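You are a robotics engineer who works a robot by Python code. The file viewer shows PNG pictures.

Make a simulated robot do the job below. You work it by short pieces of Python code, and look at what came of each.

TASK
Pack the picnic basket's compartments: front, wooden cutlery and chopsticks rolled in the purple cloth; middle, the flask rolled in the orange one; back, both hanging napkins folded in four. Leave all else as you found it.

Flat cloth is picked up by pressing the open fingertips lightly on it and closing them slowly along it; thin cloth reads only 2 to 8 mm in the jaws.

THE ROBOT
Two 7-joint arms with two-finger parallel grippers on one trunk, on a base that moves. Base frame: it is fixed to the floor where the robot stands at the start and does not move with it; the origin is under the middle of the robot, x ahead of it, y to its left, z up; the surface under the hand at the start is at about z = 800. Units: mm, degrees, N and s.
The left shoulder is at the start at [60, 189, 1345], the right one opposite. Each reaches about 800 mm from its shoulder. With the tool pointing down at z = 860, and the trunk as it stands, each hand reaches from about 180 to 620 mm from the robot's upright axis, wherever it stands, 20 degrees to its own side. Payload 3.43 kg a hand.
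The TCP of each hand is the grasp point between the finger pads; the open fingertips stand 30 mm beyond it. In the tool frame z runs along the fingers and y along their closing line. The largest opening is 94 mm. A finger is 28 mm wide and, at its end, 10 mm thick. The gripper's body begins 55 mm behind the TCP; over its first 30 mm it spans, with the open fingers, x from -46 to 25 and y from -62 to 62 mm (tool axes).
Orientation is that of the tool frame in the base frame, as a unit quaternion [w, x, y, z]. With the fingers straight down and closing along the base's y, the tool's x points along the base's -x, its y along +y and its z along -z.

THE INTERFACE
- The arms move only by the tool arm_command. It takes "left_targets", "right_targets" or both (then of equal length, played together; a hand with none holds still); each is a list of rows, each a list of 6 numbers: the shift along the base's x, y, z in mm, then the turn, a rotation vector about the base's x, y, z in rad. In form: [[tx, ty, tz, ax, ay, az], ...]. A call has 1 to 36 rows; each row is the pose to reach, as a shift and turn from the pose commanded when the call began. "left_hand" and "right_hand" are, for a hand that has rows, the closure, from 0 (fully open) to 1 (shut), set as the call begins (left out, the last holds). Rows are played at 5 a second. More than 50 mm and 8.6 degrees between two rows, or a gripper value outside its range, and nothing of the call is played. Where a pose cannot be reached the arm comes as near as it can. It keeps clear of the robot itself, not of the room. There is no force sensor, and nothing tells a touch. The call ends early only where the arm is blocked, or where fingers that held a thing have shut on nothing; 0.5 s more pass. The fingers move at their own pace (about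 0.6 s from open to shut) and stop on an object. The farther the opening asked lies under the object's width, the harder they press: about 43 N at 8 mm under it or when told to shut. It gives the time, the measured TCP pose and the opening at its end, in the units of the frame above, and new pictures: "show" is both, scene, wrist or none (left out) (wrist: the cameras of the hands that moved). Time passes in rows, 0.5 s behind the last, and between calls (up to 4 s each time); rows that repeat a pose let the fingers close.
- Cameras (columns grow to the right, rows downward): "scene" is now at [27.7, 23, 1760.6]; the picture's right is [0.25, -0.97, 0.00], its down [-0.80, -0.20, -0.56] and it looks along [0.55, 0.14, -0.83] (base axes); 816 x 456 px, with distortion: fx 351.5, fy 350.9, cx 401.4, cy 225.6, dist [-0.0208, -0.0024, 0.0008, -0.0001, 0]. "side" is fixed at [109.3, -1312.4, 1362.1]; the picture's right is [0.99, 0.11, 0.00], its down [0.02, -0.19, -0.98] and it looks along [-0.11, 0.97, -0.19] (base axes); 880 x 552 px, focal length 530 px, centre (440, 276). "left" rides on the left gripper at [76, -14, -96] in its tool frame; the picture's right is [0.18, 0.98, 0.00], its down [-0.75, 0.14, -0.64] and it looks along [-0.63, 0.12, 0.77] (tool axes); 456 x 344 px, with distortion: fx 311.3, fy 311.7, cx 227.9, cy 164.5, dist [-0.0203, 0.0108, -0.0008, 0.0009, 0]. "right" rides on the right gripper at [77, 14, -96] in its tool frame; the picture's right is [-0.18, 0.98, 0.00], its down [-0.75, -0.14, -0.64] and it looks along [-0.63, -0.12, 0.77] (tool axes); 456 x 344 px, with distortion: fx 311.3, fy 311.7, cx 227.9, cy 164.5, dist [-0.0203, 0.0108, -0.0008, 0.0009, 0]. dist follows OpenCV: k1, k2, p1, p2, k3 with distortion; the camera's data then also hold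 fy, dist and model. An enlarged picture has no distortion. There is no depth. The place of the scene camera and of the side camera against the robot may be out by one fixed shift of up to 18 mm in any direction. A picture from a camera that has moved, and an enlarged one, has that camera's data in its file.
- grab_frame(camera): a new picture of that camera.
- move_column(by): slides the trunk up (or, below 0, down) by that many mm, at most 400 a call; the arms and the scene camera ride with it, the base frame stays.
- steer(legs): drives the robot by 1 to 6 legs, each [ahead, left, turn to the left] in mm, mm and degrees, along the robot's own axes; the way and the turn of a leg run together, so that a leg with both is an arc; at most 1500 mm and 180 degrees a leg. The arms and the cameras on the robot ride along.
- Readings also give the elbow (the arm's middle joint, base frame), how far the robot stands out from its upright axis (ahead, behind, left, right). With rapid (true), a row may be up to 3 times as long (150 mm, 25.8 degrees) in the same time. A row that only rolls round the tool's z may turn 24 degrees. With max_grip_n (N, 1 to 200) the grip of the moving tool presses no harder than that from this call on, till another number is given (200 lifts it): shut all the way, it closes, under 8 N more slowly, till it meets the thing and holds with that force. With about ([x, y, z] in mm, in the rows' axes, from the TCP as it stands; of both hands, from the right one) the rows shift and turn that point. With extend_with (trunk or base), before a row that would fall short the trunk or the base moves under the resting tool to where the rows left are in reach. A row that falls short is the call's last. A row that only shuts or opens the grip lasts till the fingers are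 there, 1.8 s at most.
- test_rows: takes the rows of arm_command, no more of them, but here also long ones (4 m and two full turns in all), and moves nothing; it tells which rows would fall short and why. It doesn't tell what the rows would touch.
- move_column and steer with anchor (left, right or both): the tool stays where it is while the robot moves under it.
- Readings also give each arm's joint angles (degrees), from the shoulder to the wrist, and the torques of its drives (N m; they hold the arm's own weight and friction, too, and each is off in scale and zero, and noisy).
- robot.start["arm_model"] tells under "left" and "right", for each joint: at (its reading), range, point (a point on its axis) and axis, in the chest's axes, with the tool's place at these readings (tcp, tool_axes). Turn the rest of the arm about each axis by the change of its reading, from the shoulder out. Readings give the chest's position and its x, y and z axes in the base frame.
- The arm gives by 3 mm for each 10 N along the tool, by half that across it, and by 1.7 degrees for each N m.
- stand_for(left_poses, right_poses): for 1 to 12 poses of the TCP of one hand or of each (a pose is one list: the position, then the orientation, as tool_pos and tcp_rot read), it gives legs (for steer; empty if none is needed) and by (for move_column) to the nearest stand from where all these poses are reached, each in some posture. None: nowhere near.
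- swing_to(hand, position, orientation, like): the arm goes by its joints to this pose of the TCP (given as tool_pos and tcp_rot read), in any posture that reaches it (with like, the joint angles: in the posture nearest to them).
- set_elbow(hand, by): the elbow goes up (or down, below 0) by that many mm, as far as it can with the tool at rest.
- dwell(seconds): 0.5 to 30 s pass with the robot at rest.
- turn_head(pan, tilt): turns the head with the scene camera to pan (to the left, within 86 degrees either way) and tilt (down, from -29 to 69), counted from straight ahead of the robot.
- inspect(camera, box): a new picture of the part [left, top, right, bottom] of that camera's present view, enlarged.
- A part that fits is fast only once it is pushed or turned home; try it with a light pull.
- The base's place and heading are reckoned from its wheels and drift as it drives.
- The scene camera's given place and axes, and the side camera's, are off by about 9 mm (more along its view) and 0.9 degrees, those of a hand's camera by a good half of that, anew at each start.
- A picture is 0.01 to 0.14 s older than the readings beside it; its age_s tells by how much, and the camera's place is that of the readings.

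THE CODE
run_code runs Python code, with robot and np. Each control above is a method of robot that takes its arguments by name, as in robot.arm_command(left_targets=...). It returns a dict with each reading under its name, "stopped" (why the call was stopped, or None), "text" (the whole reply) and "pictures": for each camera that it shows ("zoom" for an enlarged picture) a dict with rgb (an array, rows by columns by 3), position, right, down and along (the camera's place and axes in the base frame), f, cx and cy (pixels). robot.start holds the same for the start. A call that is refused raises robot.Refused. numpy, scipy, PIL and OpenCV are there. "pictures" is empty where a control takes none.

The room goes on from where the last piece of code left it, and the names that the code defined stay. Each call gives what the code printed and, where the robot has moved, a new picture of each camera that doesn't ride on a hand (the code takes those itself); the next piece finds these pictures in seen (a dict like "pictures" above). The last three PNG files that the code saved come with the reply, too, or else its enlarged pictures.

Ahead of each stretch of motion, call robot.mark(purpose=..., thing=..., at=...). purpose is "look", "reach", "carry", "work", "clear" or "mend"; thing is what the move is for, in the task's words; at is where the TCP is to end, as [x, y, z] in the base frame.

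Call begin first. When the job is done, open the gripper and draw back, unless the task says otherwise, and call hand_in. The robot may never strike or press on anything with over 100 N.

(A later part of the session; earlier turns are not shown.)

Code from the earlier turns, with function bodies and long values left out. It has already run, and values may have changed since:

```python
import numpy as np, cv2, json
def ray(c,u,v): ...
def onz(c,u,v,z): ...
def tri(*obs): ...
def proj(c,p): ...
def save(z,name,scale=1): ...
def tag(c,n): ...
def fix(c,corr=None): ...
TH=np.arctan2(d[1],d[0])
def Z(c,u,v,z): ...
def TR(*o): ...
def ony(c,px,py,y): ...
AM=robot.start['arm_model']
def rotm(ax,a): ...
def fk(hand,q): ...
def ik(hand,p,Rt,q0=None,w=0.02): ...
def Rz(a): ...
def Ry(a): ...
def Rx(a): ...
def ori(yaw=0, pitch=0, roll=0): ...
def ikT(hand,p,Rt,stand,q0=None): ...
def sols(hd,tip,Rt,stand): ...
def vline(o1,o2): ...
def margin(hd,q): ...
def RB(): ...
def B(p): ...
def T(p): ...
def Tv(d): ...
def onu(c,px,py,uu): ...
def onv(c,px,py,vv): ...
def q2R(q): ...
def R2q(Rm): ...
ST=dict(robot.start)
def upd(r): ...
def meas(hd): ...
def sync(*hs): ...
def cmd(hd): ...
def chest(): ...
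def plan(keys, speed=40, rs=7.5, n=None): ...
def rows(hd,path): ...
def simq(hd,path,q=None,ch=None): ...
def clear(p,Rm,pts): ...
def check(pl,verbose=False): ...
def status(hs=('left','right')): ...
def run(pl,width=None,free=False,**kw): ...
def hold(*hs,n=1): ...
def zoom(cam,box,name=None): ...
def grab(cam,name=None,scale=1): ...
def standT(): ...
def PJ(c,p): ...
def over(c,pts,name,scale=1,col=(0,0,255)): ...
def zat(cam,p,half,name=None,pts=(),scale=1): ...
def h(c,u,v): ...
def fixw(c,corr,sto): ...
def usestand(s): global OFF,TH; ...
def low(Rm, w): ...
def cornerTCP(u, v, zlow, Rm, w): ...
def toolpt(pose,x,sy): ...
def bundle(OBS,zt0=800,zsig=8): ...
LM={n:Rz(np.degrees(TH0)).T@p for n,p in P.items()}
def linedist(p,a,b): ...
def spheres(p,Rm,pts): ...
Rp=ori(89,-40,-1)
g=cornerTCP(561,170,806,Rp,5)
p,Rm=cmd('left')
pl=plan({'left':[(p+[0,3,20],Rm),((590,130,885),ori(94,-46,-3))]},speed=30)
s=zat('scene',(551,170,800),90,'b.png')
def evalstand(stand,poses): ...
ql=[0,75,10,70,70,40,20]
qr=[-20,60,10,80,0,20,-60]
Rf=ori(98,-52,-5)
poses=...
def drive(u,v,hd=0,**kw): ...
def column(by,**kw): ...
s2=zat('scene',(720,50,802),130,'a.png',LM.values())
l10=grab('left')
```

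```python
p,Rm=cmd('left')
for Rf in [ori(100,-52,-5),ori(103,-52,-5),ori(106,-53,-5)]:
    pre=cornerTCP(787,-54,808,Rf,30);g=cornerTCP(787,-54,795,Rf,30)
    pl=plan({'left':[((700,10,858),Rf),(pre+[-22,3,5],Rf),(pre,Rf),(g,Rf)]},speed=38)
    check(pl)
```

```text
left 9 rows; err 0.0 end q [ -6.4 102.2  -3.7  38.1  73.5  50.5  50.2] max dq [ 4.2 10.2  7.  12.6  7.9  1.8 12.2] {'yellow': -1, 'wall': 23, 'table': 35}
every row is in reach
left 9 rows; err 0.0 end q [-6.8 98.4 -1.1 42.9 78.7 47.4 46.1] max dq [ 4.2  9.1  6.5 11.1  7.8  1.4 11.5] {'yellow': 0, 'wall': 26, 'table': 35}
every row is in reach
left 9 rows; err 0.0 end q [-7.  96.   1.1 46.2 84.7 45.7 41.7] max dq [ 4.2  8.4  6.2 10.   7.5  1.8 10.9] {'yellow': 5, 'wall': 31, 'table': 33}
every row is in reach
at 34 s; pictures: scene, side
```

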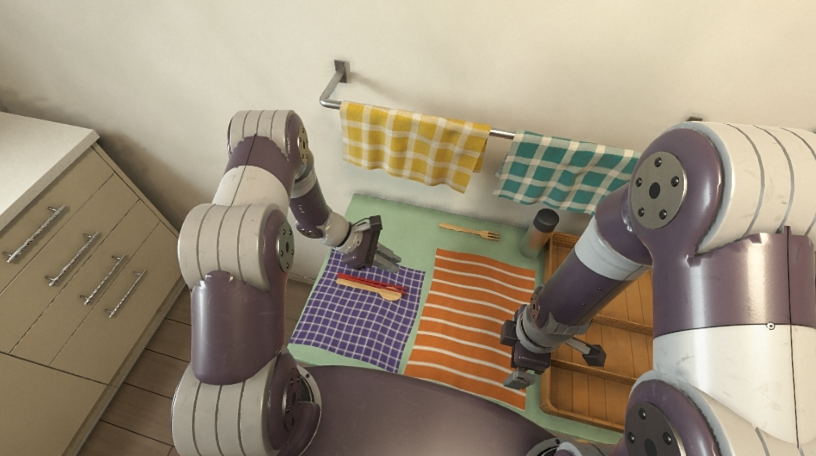

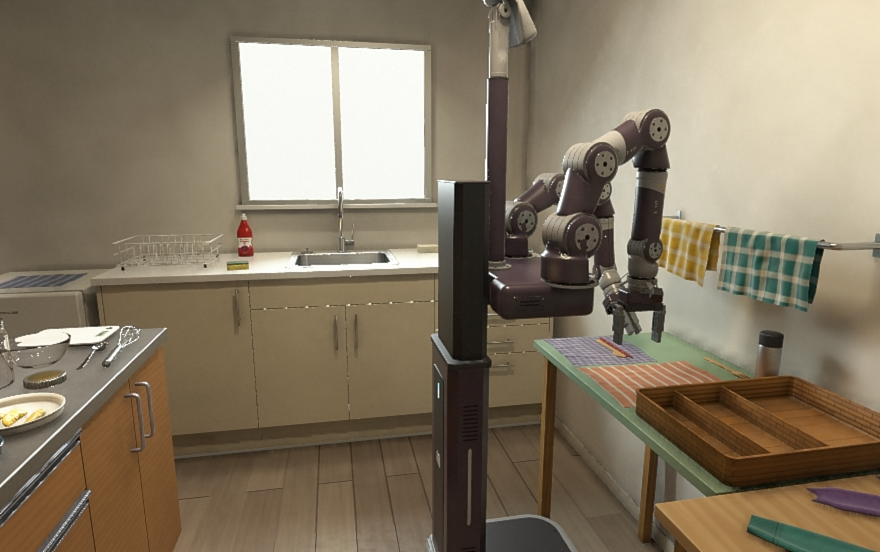

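```python
Rf=ori(101,-54,-4)
pre=cornerTCP(787,-53,805,Rf,30)
pl=plan({'left':[((700,10,852),Rf),(pre+[-22,3,6],Rf),(pre,Rf)]},speed=36)
check(pl)
r=run(pl,width={'left':30},free=True)
l11=grab('left','a.png',2)
zat('side',(730,100,950),90,'b.png')
```

```text
left 9 rows; err 0.0 end q [ -5.7 100.2  -2.7  40.2  76.   51.7  48.7] max dq [3.9 7.8 5.5 9.5 5.5 1.2 9.4] {'yellow': 5, 'wall': 23, 'table': 41}
every row is in reach
left at [782.2 -37.3 835.5] err [ 0.3 -0.   0.3] [ 0.2 -0.2 -0. ] w 29.6 q [-5.8, 98.5, -1.0, 41.1, 76.7, 51.2, 47.4] tq [-0.18, -15.29, -7.36, -4.11, 0.5, 0.5, -0.1]
at 37 s; pictures: scene, side, a.png, b.png
```

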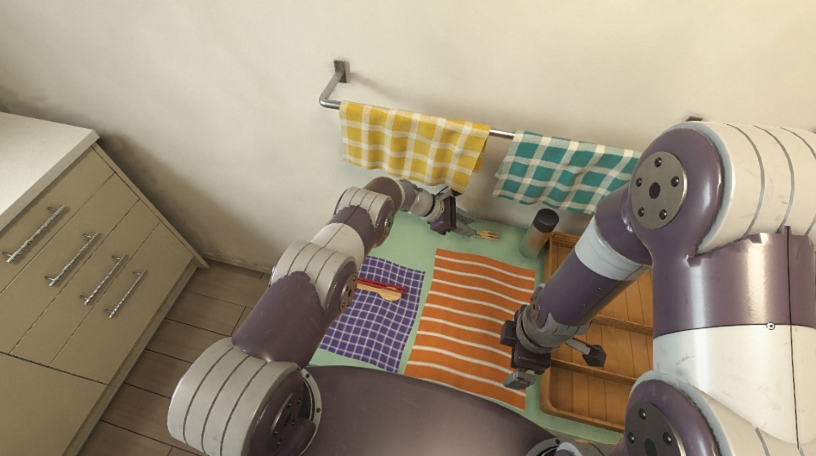

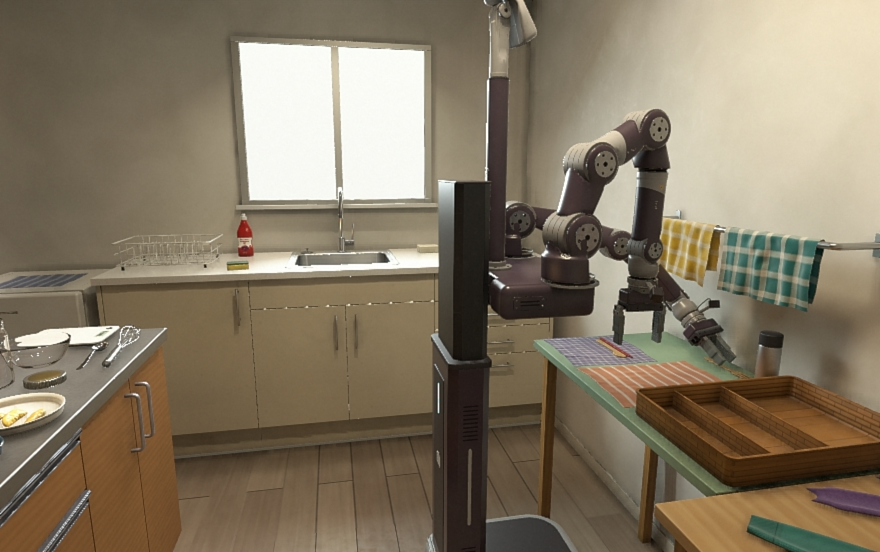

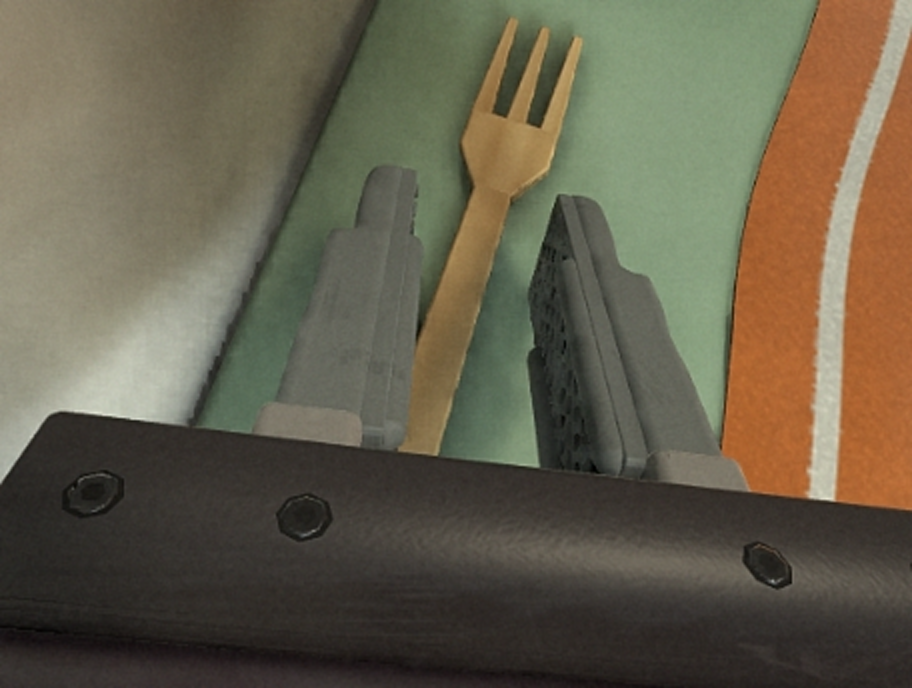

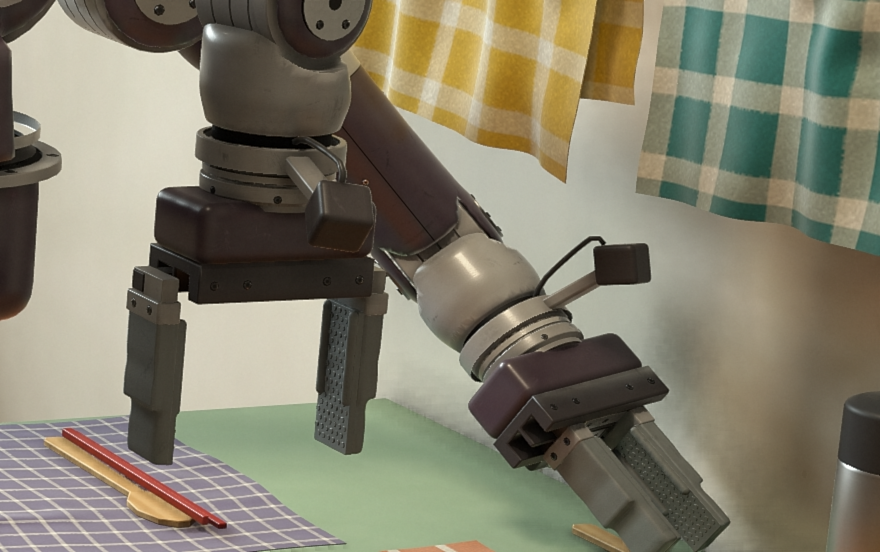

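```python
a=Z(*h(l11,494,192),800);b=Z(*h(l11,420,450),800);print(a,b,Z(*h(l11,545,28),800))
uc=np.interp(-55,[a[1],b[1]],[a[0],b[0]])
Rf=ori(99,-52,-3)
g=cornerTCP(uc,-55,795.0,Rf,30)
pl=plan({'left':[(g,Rf)]},speed=10);check(pl)
r=run(pl)
e=(meas('left')[0]-cmd('left')[0])[2]
r=run({'left':[(g+[0,0,-1.5 if e<1 else -0.5],Rf)]*4},width={'left':0})
l7=grab('left','a.png',2)
```

```text
[786.9 -81.5 800. ] [785.2 -11.5 800. ] [ 787.2 -136.2  800. ]
left 3 rows; err 0.0 end q [ -6.2 106.2  -6.1  32.5  69.   53.5  56.7] max dq [0.1 2.7 1.8 3.1 2.7 0.9 3.2] {'yellow': 5, 'wall': 19, 'table': 34}
every row is in reach
left at [782.4 -39.5 825.1] err [ 0.1  0.6 -0.3] [-0.1  0.2 -0.2] w 29.6 q [-6.2, 105.7, -5.7, 33.0, 69.1, 53.6, 56.4] tq [-0.2, -14.36, -7.71, -4.46, 0.48, 0.44, -0.03]
left at [782.3 -39.7 823.9] err [-0.1  0.4  0. ] [-0.3  0.1  0.2] w 11.4 q [-6.1, 106.3, -5.9, 32.3, 69.4, 53.7, 56.5] tq [-0.35, -13.08, -6.79, -3.55, 0.18, 0.15, -0.09]
at 40 s; pictures: scene, side, a.png
```

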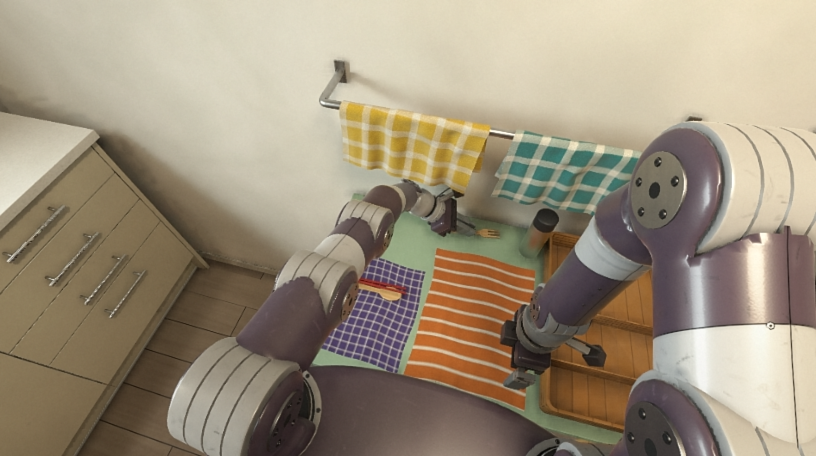

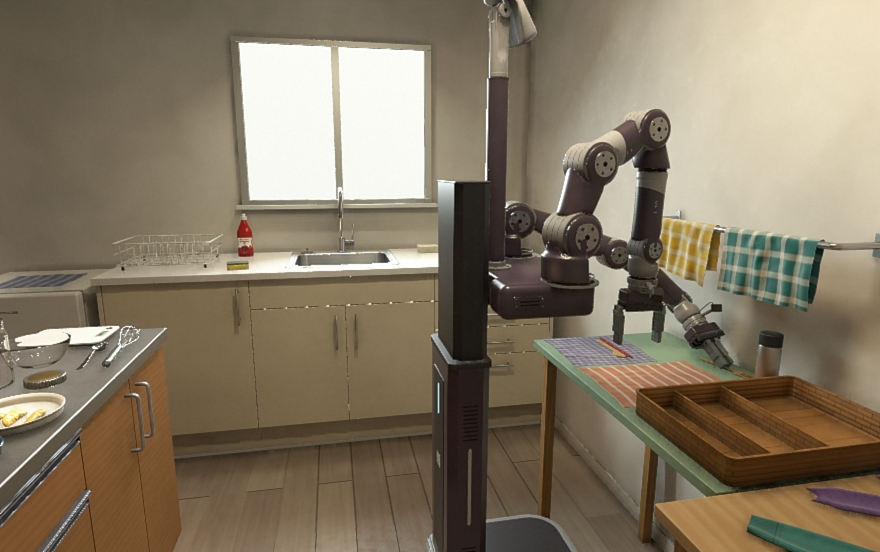

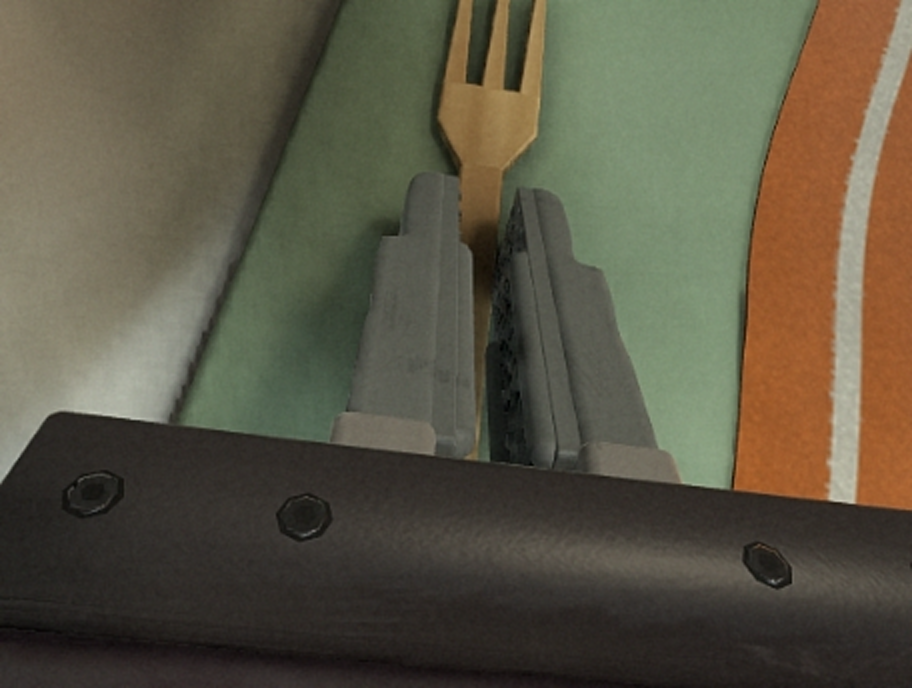

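```python
p,Rm=cmd('left');Rp=ori(90,-52,-2)
g=cornerTCP(549,164,809.5,Rp,11)
robot.mark(purpose='carry',thing='wooden fork',at=B(g).tolist())
pl=plan({'left':[(p+[-16,3,14],Rm),((680,50,862),ori(96,-52,-3)),(g+[8,-6,18],Rp),(g,Rp)]},speed=34)
check(pl)
r=run(pl)
l8=grab('left','a.png',2)
s=zat('scene',(551,170,800),90,'b.png')
```

```text
left 12 rows; err 0.0 end q [27.7 68.5 23.9 84.5 62.  53.5  1. ] max dq [ 4.5 10.2  6.  11.6  5.   2.4  9.5] {'yellow': 1, 'wall': 33, 'table': 45}
every row is in reach
left at [547.6 179.7 839.2] err [-0.4  0.4  0.1] [-0.1  0.3  0.1] w 11.4 q [27.6, 67.5, 25.3, 83.8, 61.9, 53.6, 1.5] tq [-0.31, -11.71, -5.09, -0.67, 0.11, 0.81, -0.07]
at 43 s; pictures: scene, side, a.png, b.png
```

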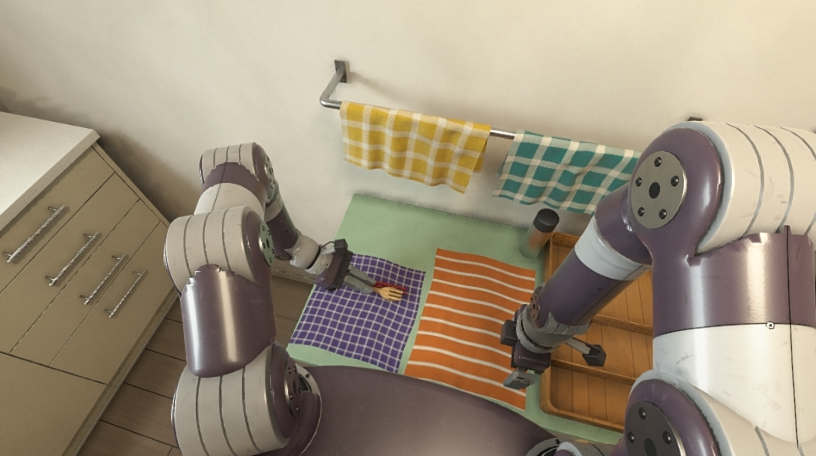

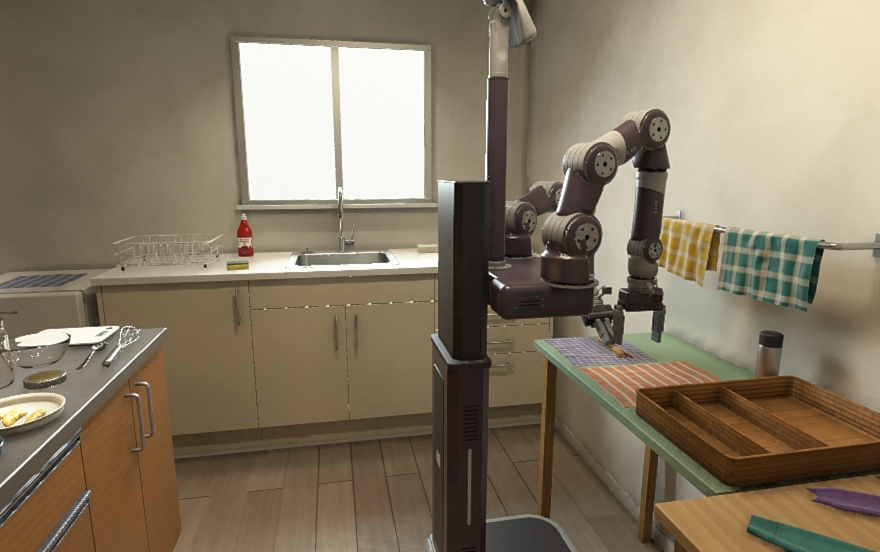

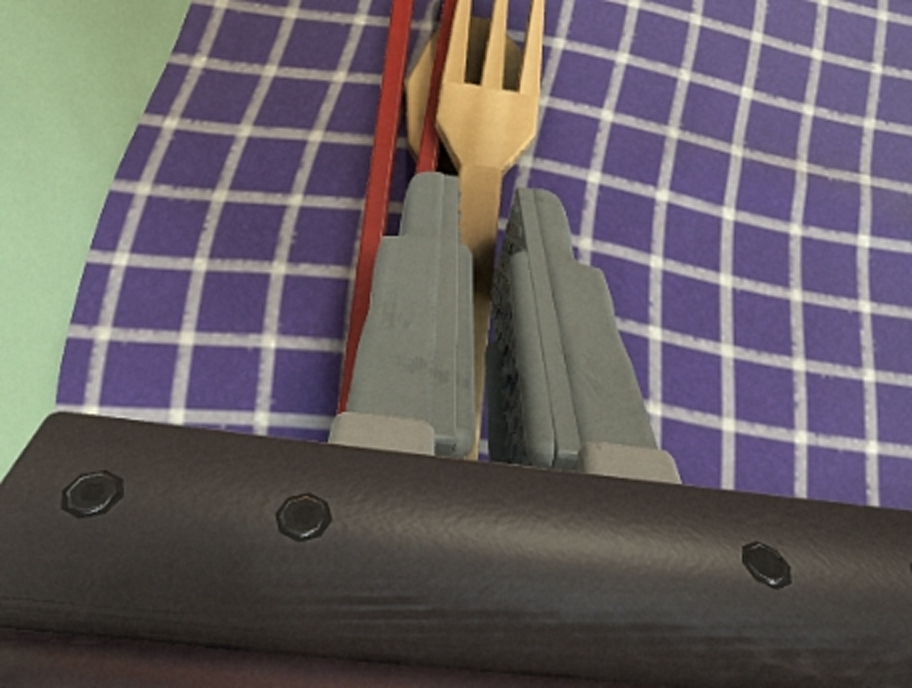

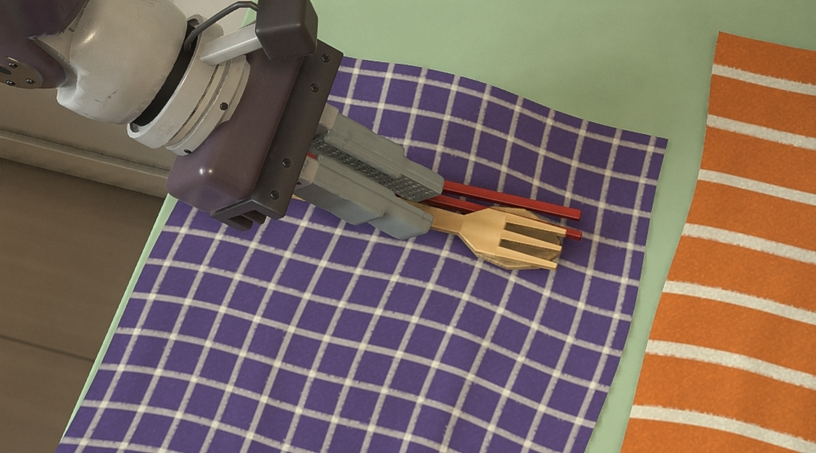

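```python
def shoulder(hd):
    cp,cR=chest();return T(cp+cR@np.array(AM[hd]['point'][1]))
def azim(hd,p):
    d=np.array(p)[:2]-shoulder(hd)[:2];return np.degrees(np.arctan2(d[1],d[0]))
def orip(hd,p,yaw,tilt):
    a=azim(hd,p);return Rz(a)@Ry(-tilt)@Rz(-a)@ori(yaw)
def tipTCP(tip,Rm): return np.array(tip,float)-30*Rm[:,2]
p,Rm=cmd('left')
r=run({'left':[(p+[0,0,0.3],Rm)]*2+plan({'left':[(p+[0,5,22],Rm)]},n=2)['left']},width={'left':22})
p,Rm=cmd('left')
gl=np.array([611,278,845.]);gr=np.array([612,63,848.])
pl=plan({'left':[((585,245,880),ori(90,-25)),(gl,ori(90))],'right':[((545,-20,905),ori(90)),(gr,ori(90))]},speed=38)
check(pl)
robot.mark(purpose='reach',thing='purple cloth, far edge',at=B(gl).tolist())
r=run(pl,width={'left':38,'right':38},free=True)
l8=grab('left','a.png',2);r8=grab('right','b.png',2)
s=zat('side',(610,170,830),75,'c.png')
```

```text
left at [547.9 184.6 860.9] err [-0.1  0.3 -0.2] [-0.1  0.3  0.2] w 22.4 q [28.3, 63.6, 25.3, 86.8, 60.7, 54.1, 2.5] tq [-0.11, -10.81, -5.27, -1.12, 0.03, 0.88, -0.06]
left 10 rows; err 0.0 end q [14.9 60.3 13.6 92.9 -0.  13.2 75.4] max dq [ 2.5  3.   2.4  1.8 15.7  6.4 17.1] {}
right 10 rows; err 0.0 end q [-34.5  64.1  18.   68.8  -0.   29.1 -55.8] max dq [4.9 6.8 3.  7.8 3.8 4.  7.1] {}
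every row is in reach
left at [610.9 278.3 845.1] err [-0.1  0.3  0.1] [-0.1  0.2 -0. ] w 38.4 q [14.8, 62.3, 7.6, 97.6, -0.1, 12.7, 75.6] tq [-0.31, -12.44, -5.92, -2.1, 0.01, 0.05, -0.02]
right at [611.3  63.9 847.8] err [-0.7  0.9 -0.2] [ 0.1  0.1 -0.3] w 37.6 q [-34.6, 62.7, 18.9, 69.5, 0.2, 28.8, -55.6] tq [0.22, -17.14, -9.13, -3.06, 0.05, -0.01, -0.02]
at 47 s; pictures: scene, side, a.png, b.png, c.png
```

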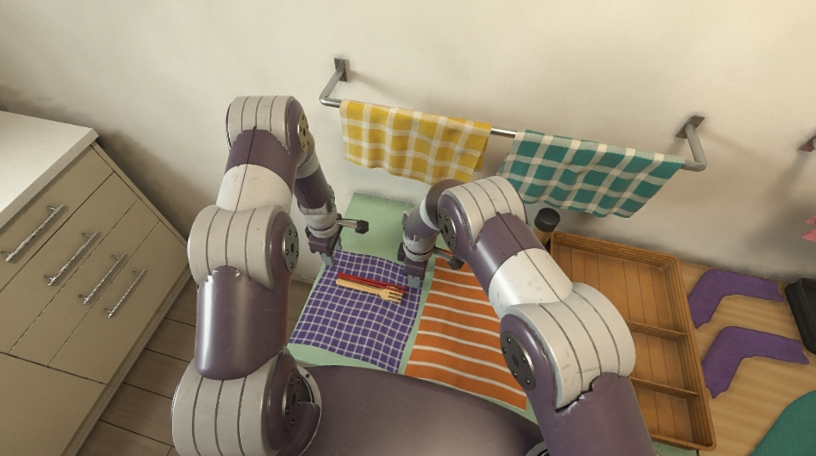

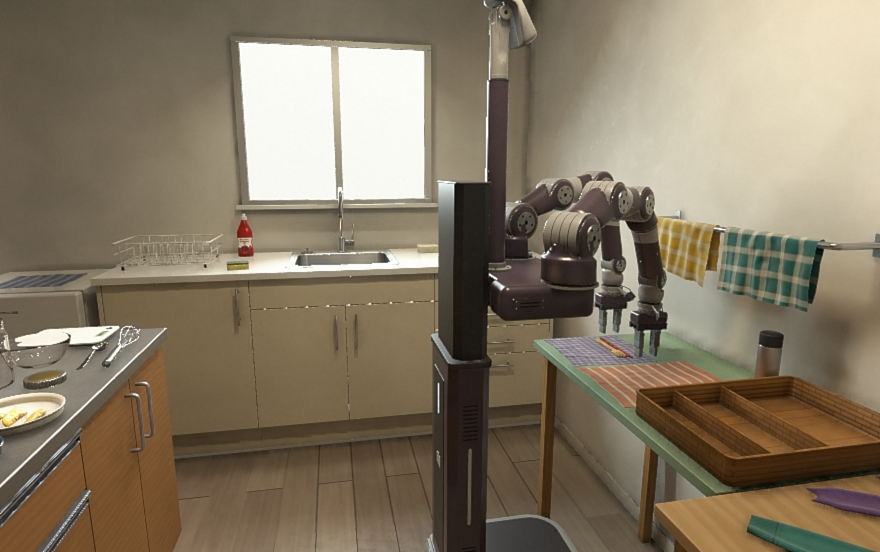

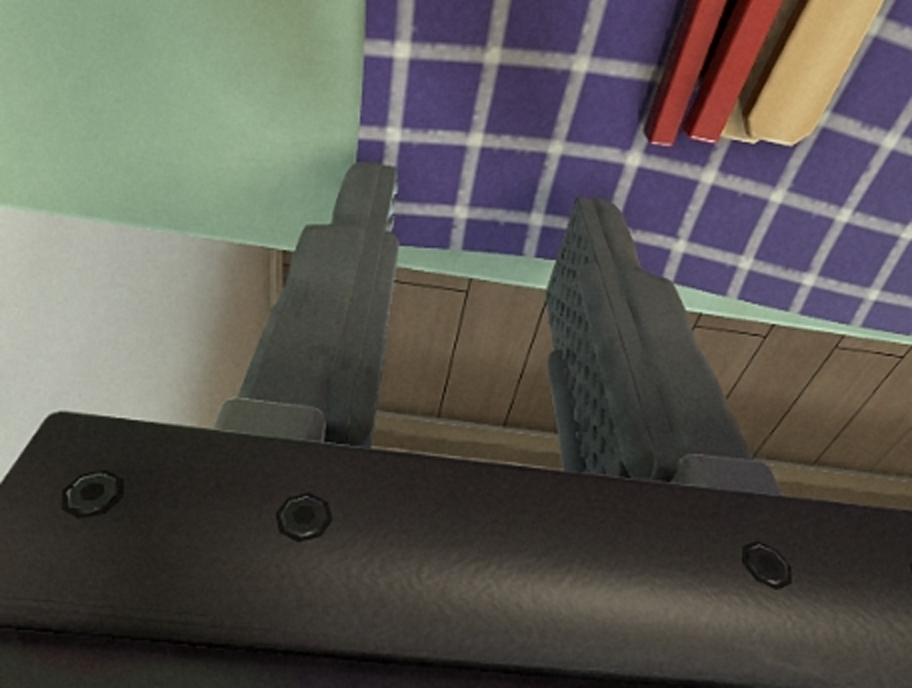

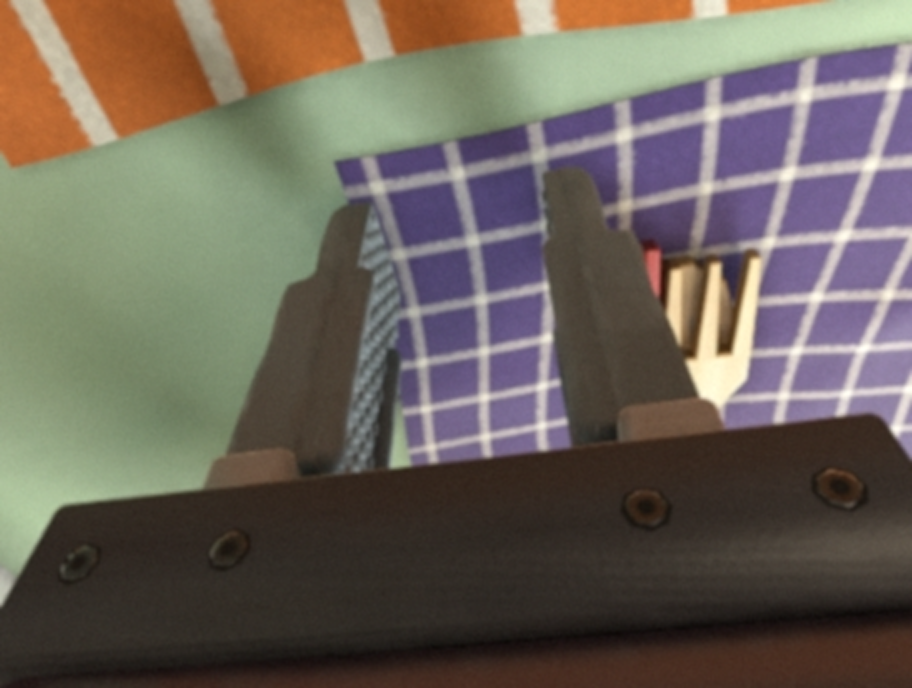

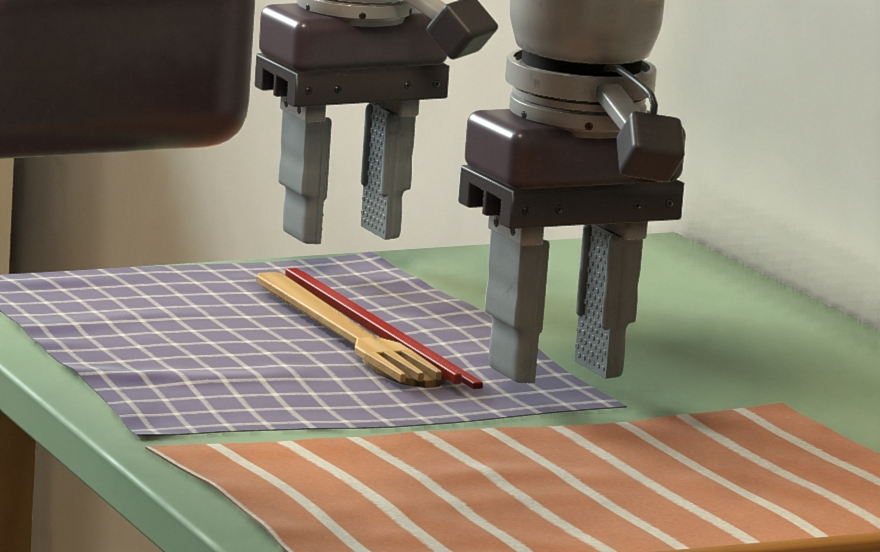

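```python
for z in (804,801,798,795):
    a=Z(*h(r8,335,161),z);b=Z(*h(r8,10,166),z);print(z,a,b,np.linalg.norm(a-b), Z(*h(r8,412,464),z),Z(*h(r8,623,100),z))
print('left',[Z(*h(l8,x,y),797.5) for x,y in[(366,2),(358,150),(400,247),(550,259)]],Z(*h(l8,660,144),805))
for hd,(x,y) in {'left':(386,238),'right':(608,378)}.items():
    p,Rm=meas(hd);t=p+Rm@np.array([13.7,-20,30]);print(hd,t,onv(s,x,y,t[1]))
```

```text
804 [640.4  44.2 804. ] [720.9  29.9 804. ] 81.78210985710801 [649.9 161.8 804. ] [571.   42.5 804. ]
801 [641.3  45.5 801. ] [723.5  30.8 801. ] 83.49976549822053 [651.  165.5 801. ] [570.4  43.7 801. ]
798 [642.2  46.7 798. ] [726.1  31.7 798. ] 85.21742113933304 [652.1 169.2 798. ] [569.9  44.9 798. ]
795 [643.1  47.9 795. ] [728.7  32.7 795. ] 86.93507678044544 [653.2 172.9 795. ] [569.4  46.  795. ]
left [array([640.9, 238.4, 797.5]), array([640. , 270.8, 797.5]), array([626.8, 295.9, 797.5]), array([586.4, 292.7, 797.5])] [572.5 254.1 805. ]
left [630.8 264.6 815.1] [633.3 264.6 821. ]
right [631.2  50.2 817.8] [634.1  50.2 812.8]
at 47 s; pictures: none, as the robot has not moved
```

```python
def fz(hd,tq0):
    # rough vertical force from the change of joint 2..4 torques
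    q=ST[hd+'_joint angles'];p,Rm,pts=fk(hd,q);tip=p+30*Rm[:,2]
    arm=np.array([np.linalg.norm((tip-pts[i])[:2]) for i in(1,2)])
    return np.round((np.array(ST[hd+'_joint torques'])-np.array(tq0))[1:3]/arm*1000,1)
TQ={hd:ST[hd+'_joint torques'] for hd in('left','right')}
gl=np.array([613,277,826.]);gr=np.array([614,61,836.])
r=run(plan({'left':[(gl,ori(90))],'right':[(gr,ori(90))]},speed=7))
print({hd:fz(hd,TQ[hd]) for hd in TQ})
s=zat('side',(610,170,815),60,'c.png')
l8=grab('left','a.png',2);r8=grab('right','b.png',2)
```

```text
left at [613.8 277.1 827.1] err [0.8 0.1 1.1] [0.1 0.3 0.1] w 37.6 q [14.5, 65.4, 7.8, 94.7, -0.4, 12.2, 76.3] tq [-0.55, -11.63, -5.3, -1.65, 0.09, -0.14, -0.04]
right at [614.5  60.7 835.8] err [ 0.5 -0.3 -0.2] [0.  0.2 0.3] w 37.6 q [-34.0, 64.9, 18.7, 67.7, 0.2, 28.6, -56.6] tq [-0.13, -17.08, -9.08, -3.23, -0.01, 0.06, 0.03]
{'left': array([2. , 2.5]), 'right': array([0.1, 0.2])}
at 49 s; pictures: scene, side, c.png, a.png, b.png
```

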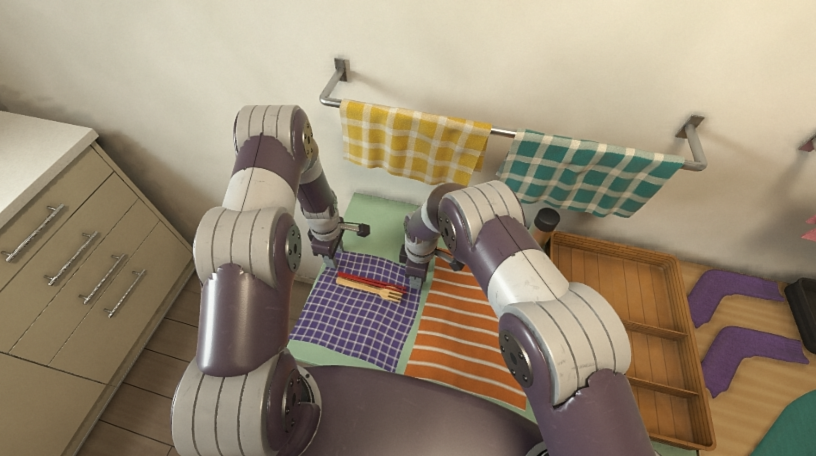

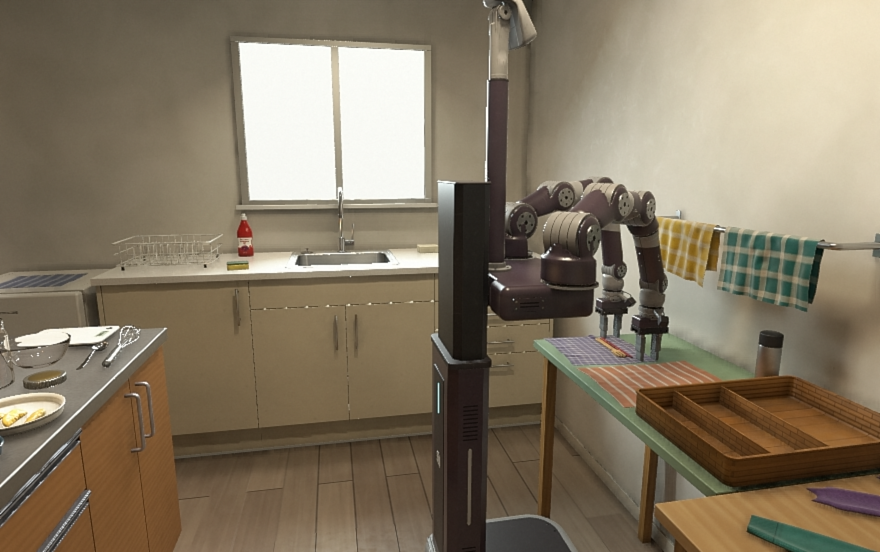

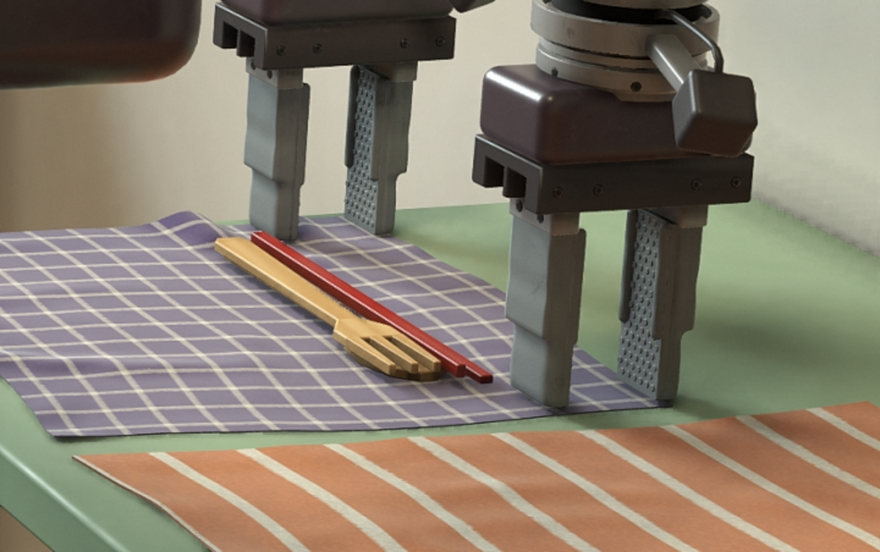

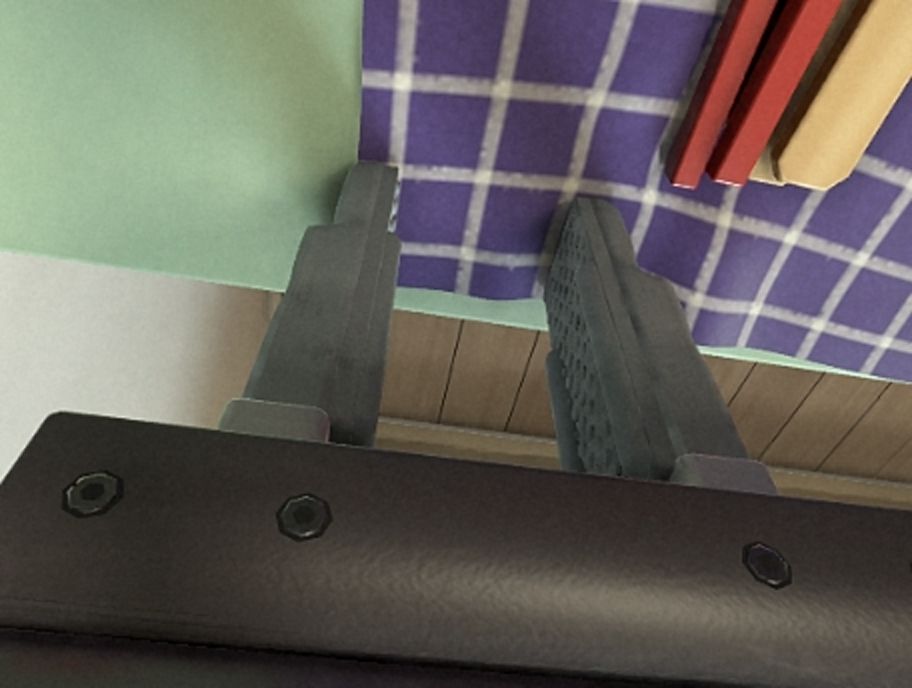

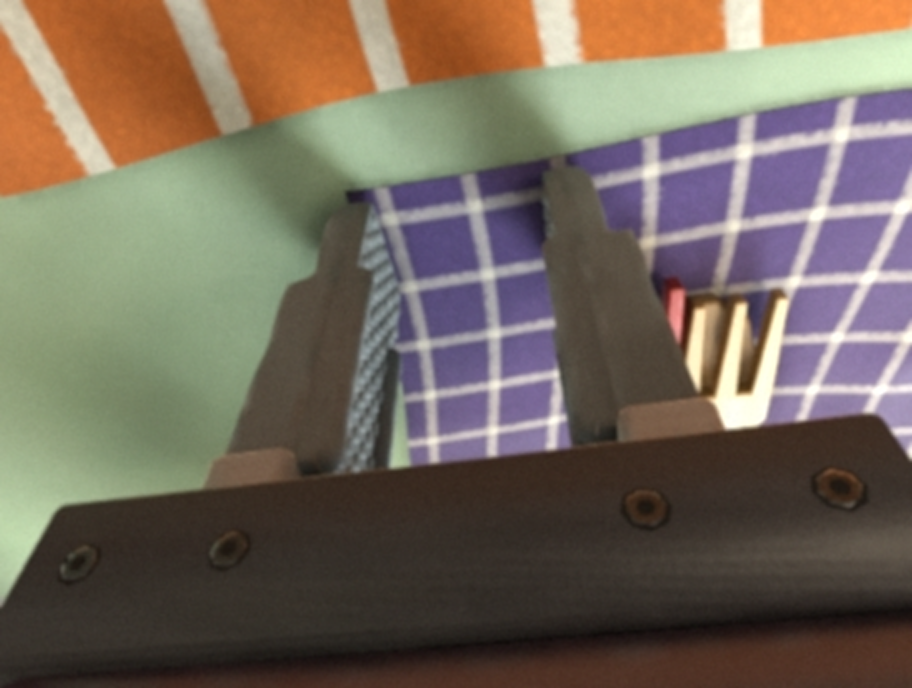

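```python
gl=np.array([613,277,825.6]);gr=np.array([614,61,832.5])
r=run({'left':[(gl,ori(90))],'right':[(gr,ori(90))]})
print({hd:fz(hd,TQ[hd]) for hd in TQ})
s=zat('side',(610,170,815),60,'c.png')
```

```text
left at [613.7 276.8 827.1] err [ 0.7 -0.2  1.5] [0.  0.2 0.1] w 37.6 q [14.5, 65.6, 7.8, 94.5, -0.5, 12.2, 76.5] tq [-0.95, -10.15, -5.29, -1.79, 0.04, -0.01, -0.02]
right at [614.6  61.  834.6] err [0.6 0.  2.1] [ 0.1 -0.1  0.1] w 37.6 q [-34.1, 65.2, 18.7, 67.5, 0.1, 28.4, -56.5] tq [-0.86, -13.81, -7.68, -2.83, 0.03, -0.05, 0.01]
{'left': array([5.8, 2.5]), 'right': array([7.1, 4.5])}
at 49 s; pictures: scene, side, c.png
```

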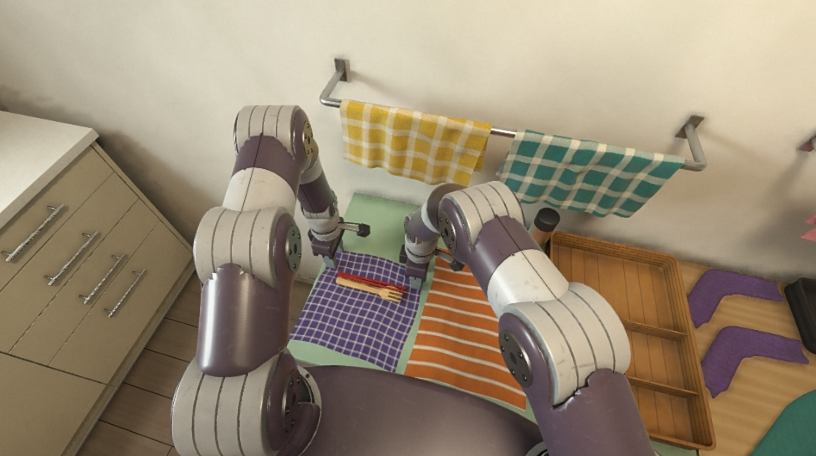

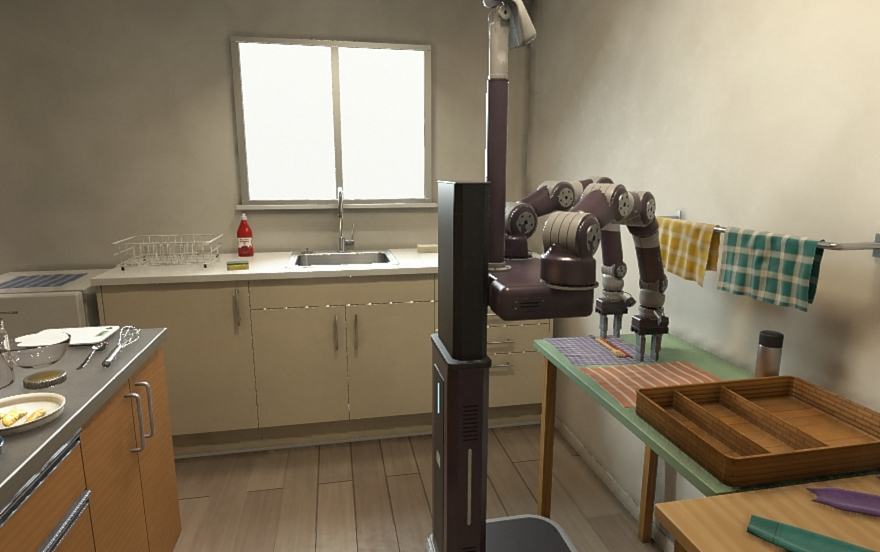

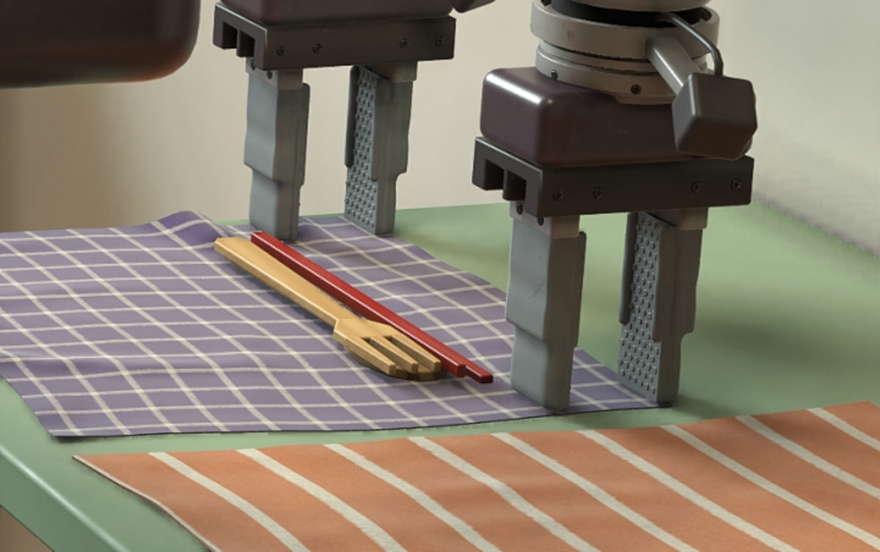

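```python
robot.mark(purpose='work',thing='purple cloth, pinch the far edge',at=B(gl).tolist())
r=run({'left':[(gl+[0,0,0.2],ori(90))]*8,'right':[(gr+[0,0,0.6],ori(90))]*8},width={'left':0,'right':0},max_grip_n=7.5)
s=zat('side',(610,170,815),60,'c.png')
l8=grab('left','a.png',2);r8=grab('right','b.png',2)
```

```text
left at [613.4 277.  827.1] err [ 0.4 -0.   1.3] [-0.1  0.1  0.4] w 8.0 q [14.6, 65.4, 8.0, 94.7, -0.2, 12.0, 76.3] tq [0.09, -10.6, -4.9, -1.87, 0.0, -0.1, -0.03]
right at [615.1  60.9 834.6] err [ 1.1 -0.1  1.5] [ 0.1 -0.2  0.1] w 8.4 q [-34.1, 65.2, 18.7, 67.5, -0.1, 28.4, -56.3] tq [0.11, -14.5, -7.91, -2.78, -0.06, 0.04, 0.04]
at 53 s; pictures: scene, side, c.png, a.png, b.png
```

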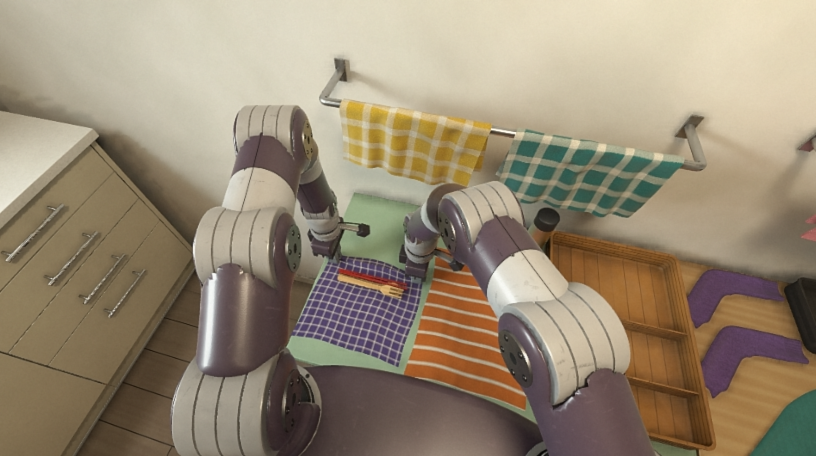

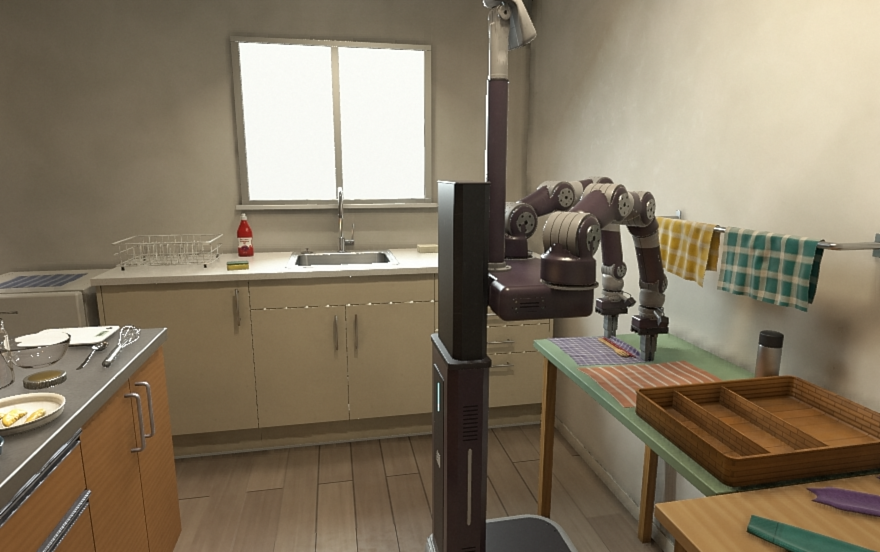

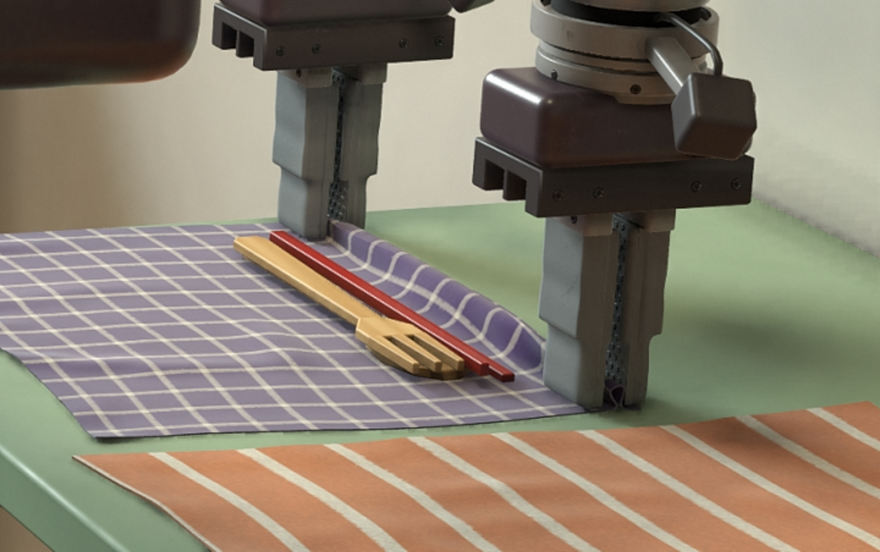

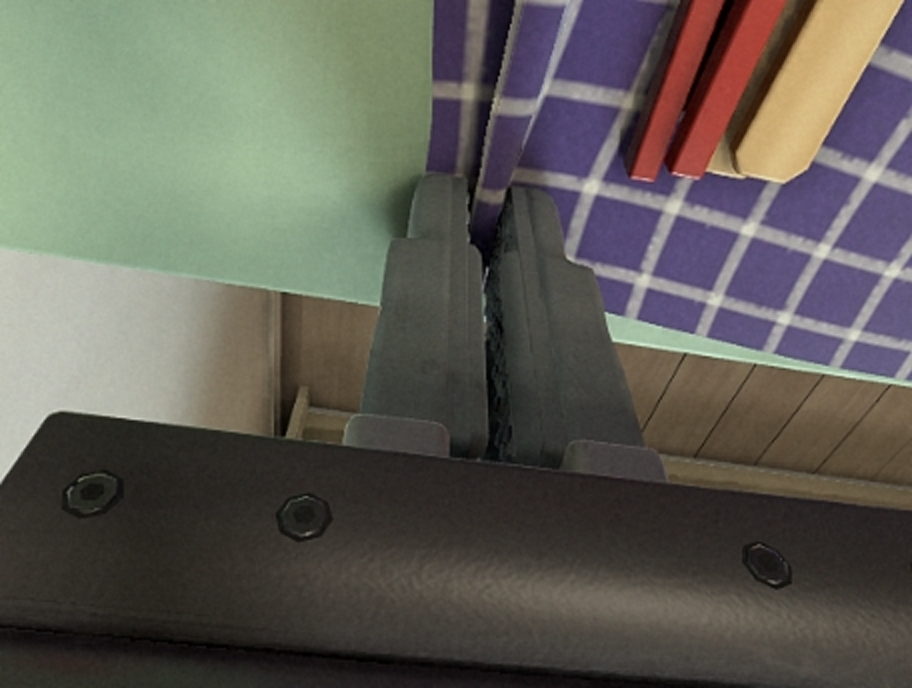

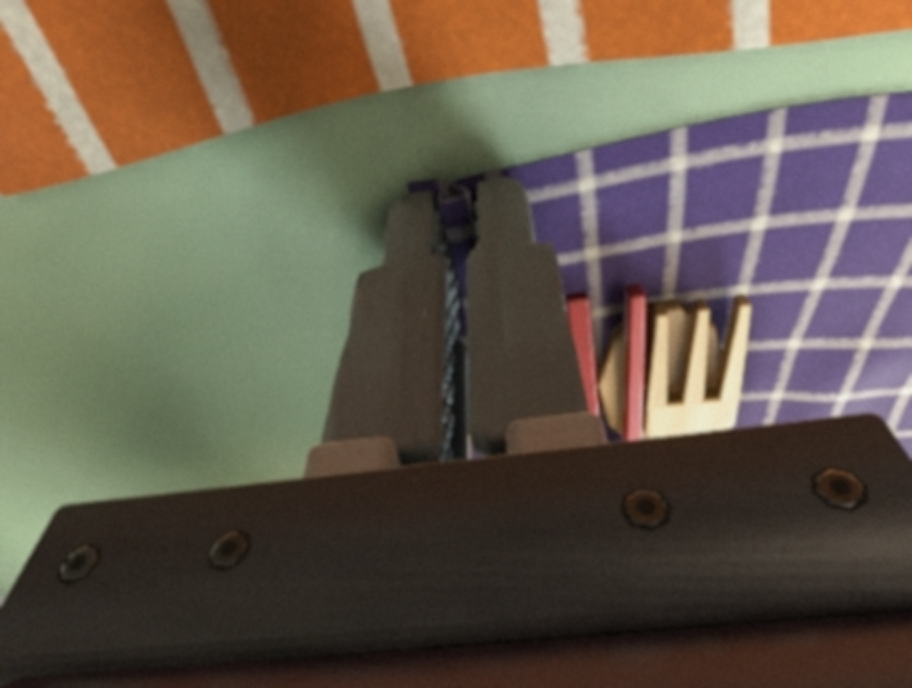

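```python
Z0={'left':797.1,'right':804.6}
V={'left':277,'right':61}
def key(hd,u,hh,tilt,dv=0,yaw=90):
    tip=np.array([u,V[hd]+dv,Z0[hd]+hh]);Rm=orip(hd,tip,yaw,tilt);return (tipTCP(tip,Rm),Rm)
pl=plan({hd:[key(hd,612,10,0),key(hd,603,32,4),key(hd,584,48,10)] for hd in V},speed=12)
pl={hd:[cmd(hd)]*2+pl[hd] for hd in V}
check(pl)
robot.mark(purpose='work',thing='purple cloth, fold the edge over the cutlery',at=B(pl['left'][-1][0]).tolist())
r=run(pl,width={'left':0,'right':0},max_grip_n=25)
s=zat('side',(590,170,825),60,'c.png')
l8=grab('left','a.png',2);r8=grab('right','b.png',2)
```

```text
left 9 rows; err 0.0 end q [ 15.8  51.7  13.6 112.5   0.   -7.9  74.5] max dq [0.3 2.9 1.3 3.9 1.7 5.1 2. ] {}
right 9 rows; err 0.0 end q [-36.3  47.5  27.3  85.9  -0.    9.3 -54. ] max dq [0.5 3.6 2.  3.9 0.2 4.8 0.6] {}
every row is in reach
left at [579.3 275.  874.1] err [ 0.3 -0.6 -0.5] [0.2 0.1 0.4] w 1.9 q [15.4, 51.0, 14.3, 112.5, 2.3, -7.9, 72.9] tq [-0.15, -10.74, -5.24, -1.32, 0.08, -0.3, -0.06]
right at [580.7  57.7 881.8] err [ 1.  -0.2 -0.3] [-0.1  0.1  0.1] w 7.2 q [-36.2, 47.1, 27.6, 86.0, 0.0, 9.4, -54.2] tq [0.19, -14.71, -8.4, -2.54, -0.13, 0.01, 0.07]
at 56 s; pictures: scene, side, c.png, a.png, b.png
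```

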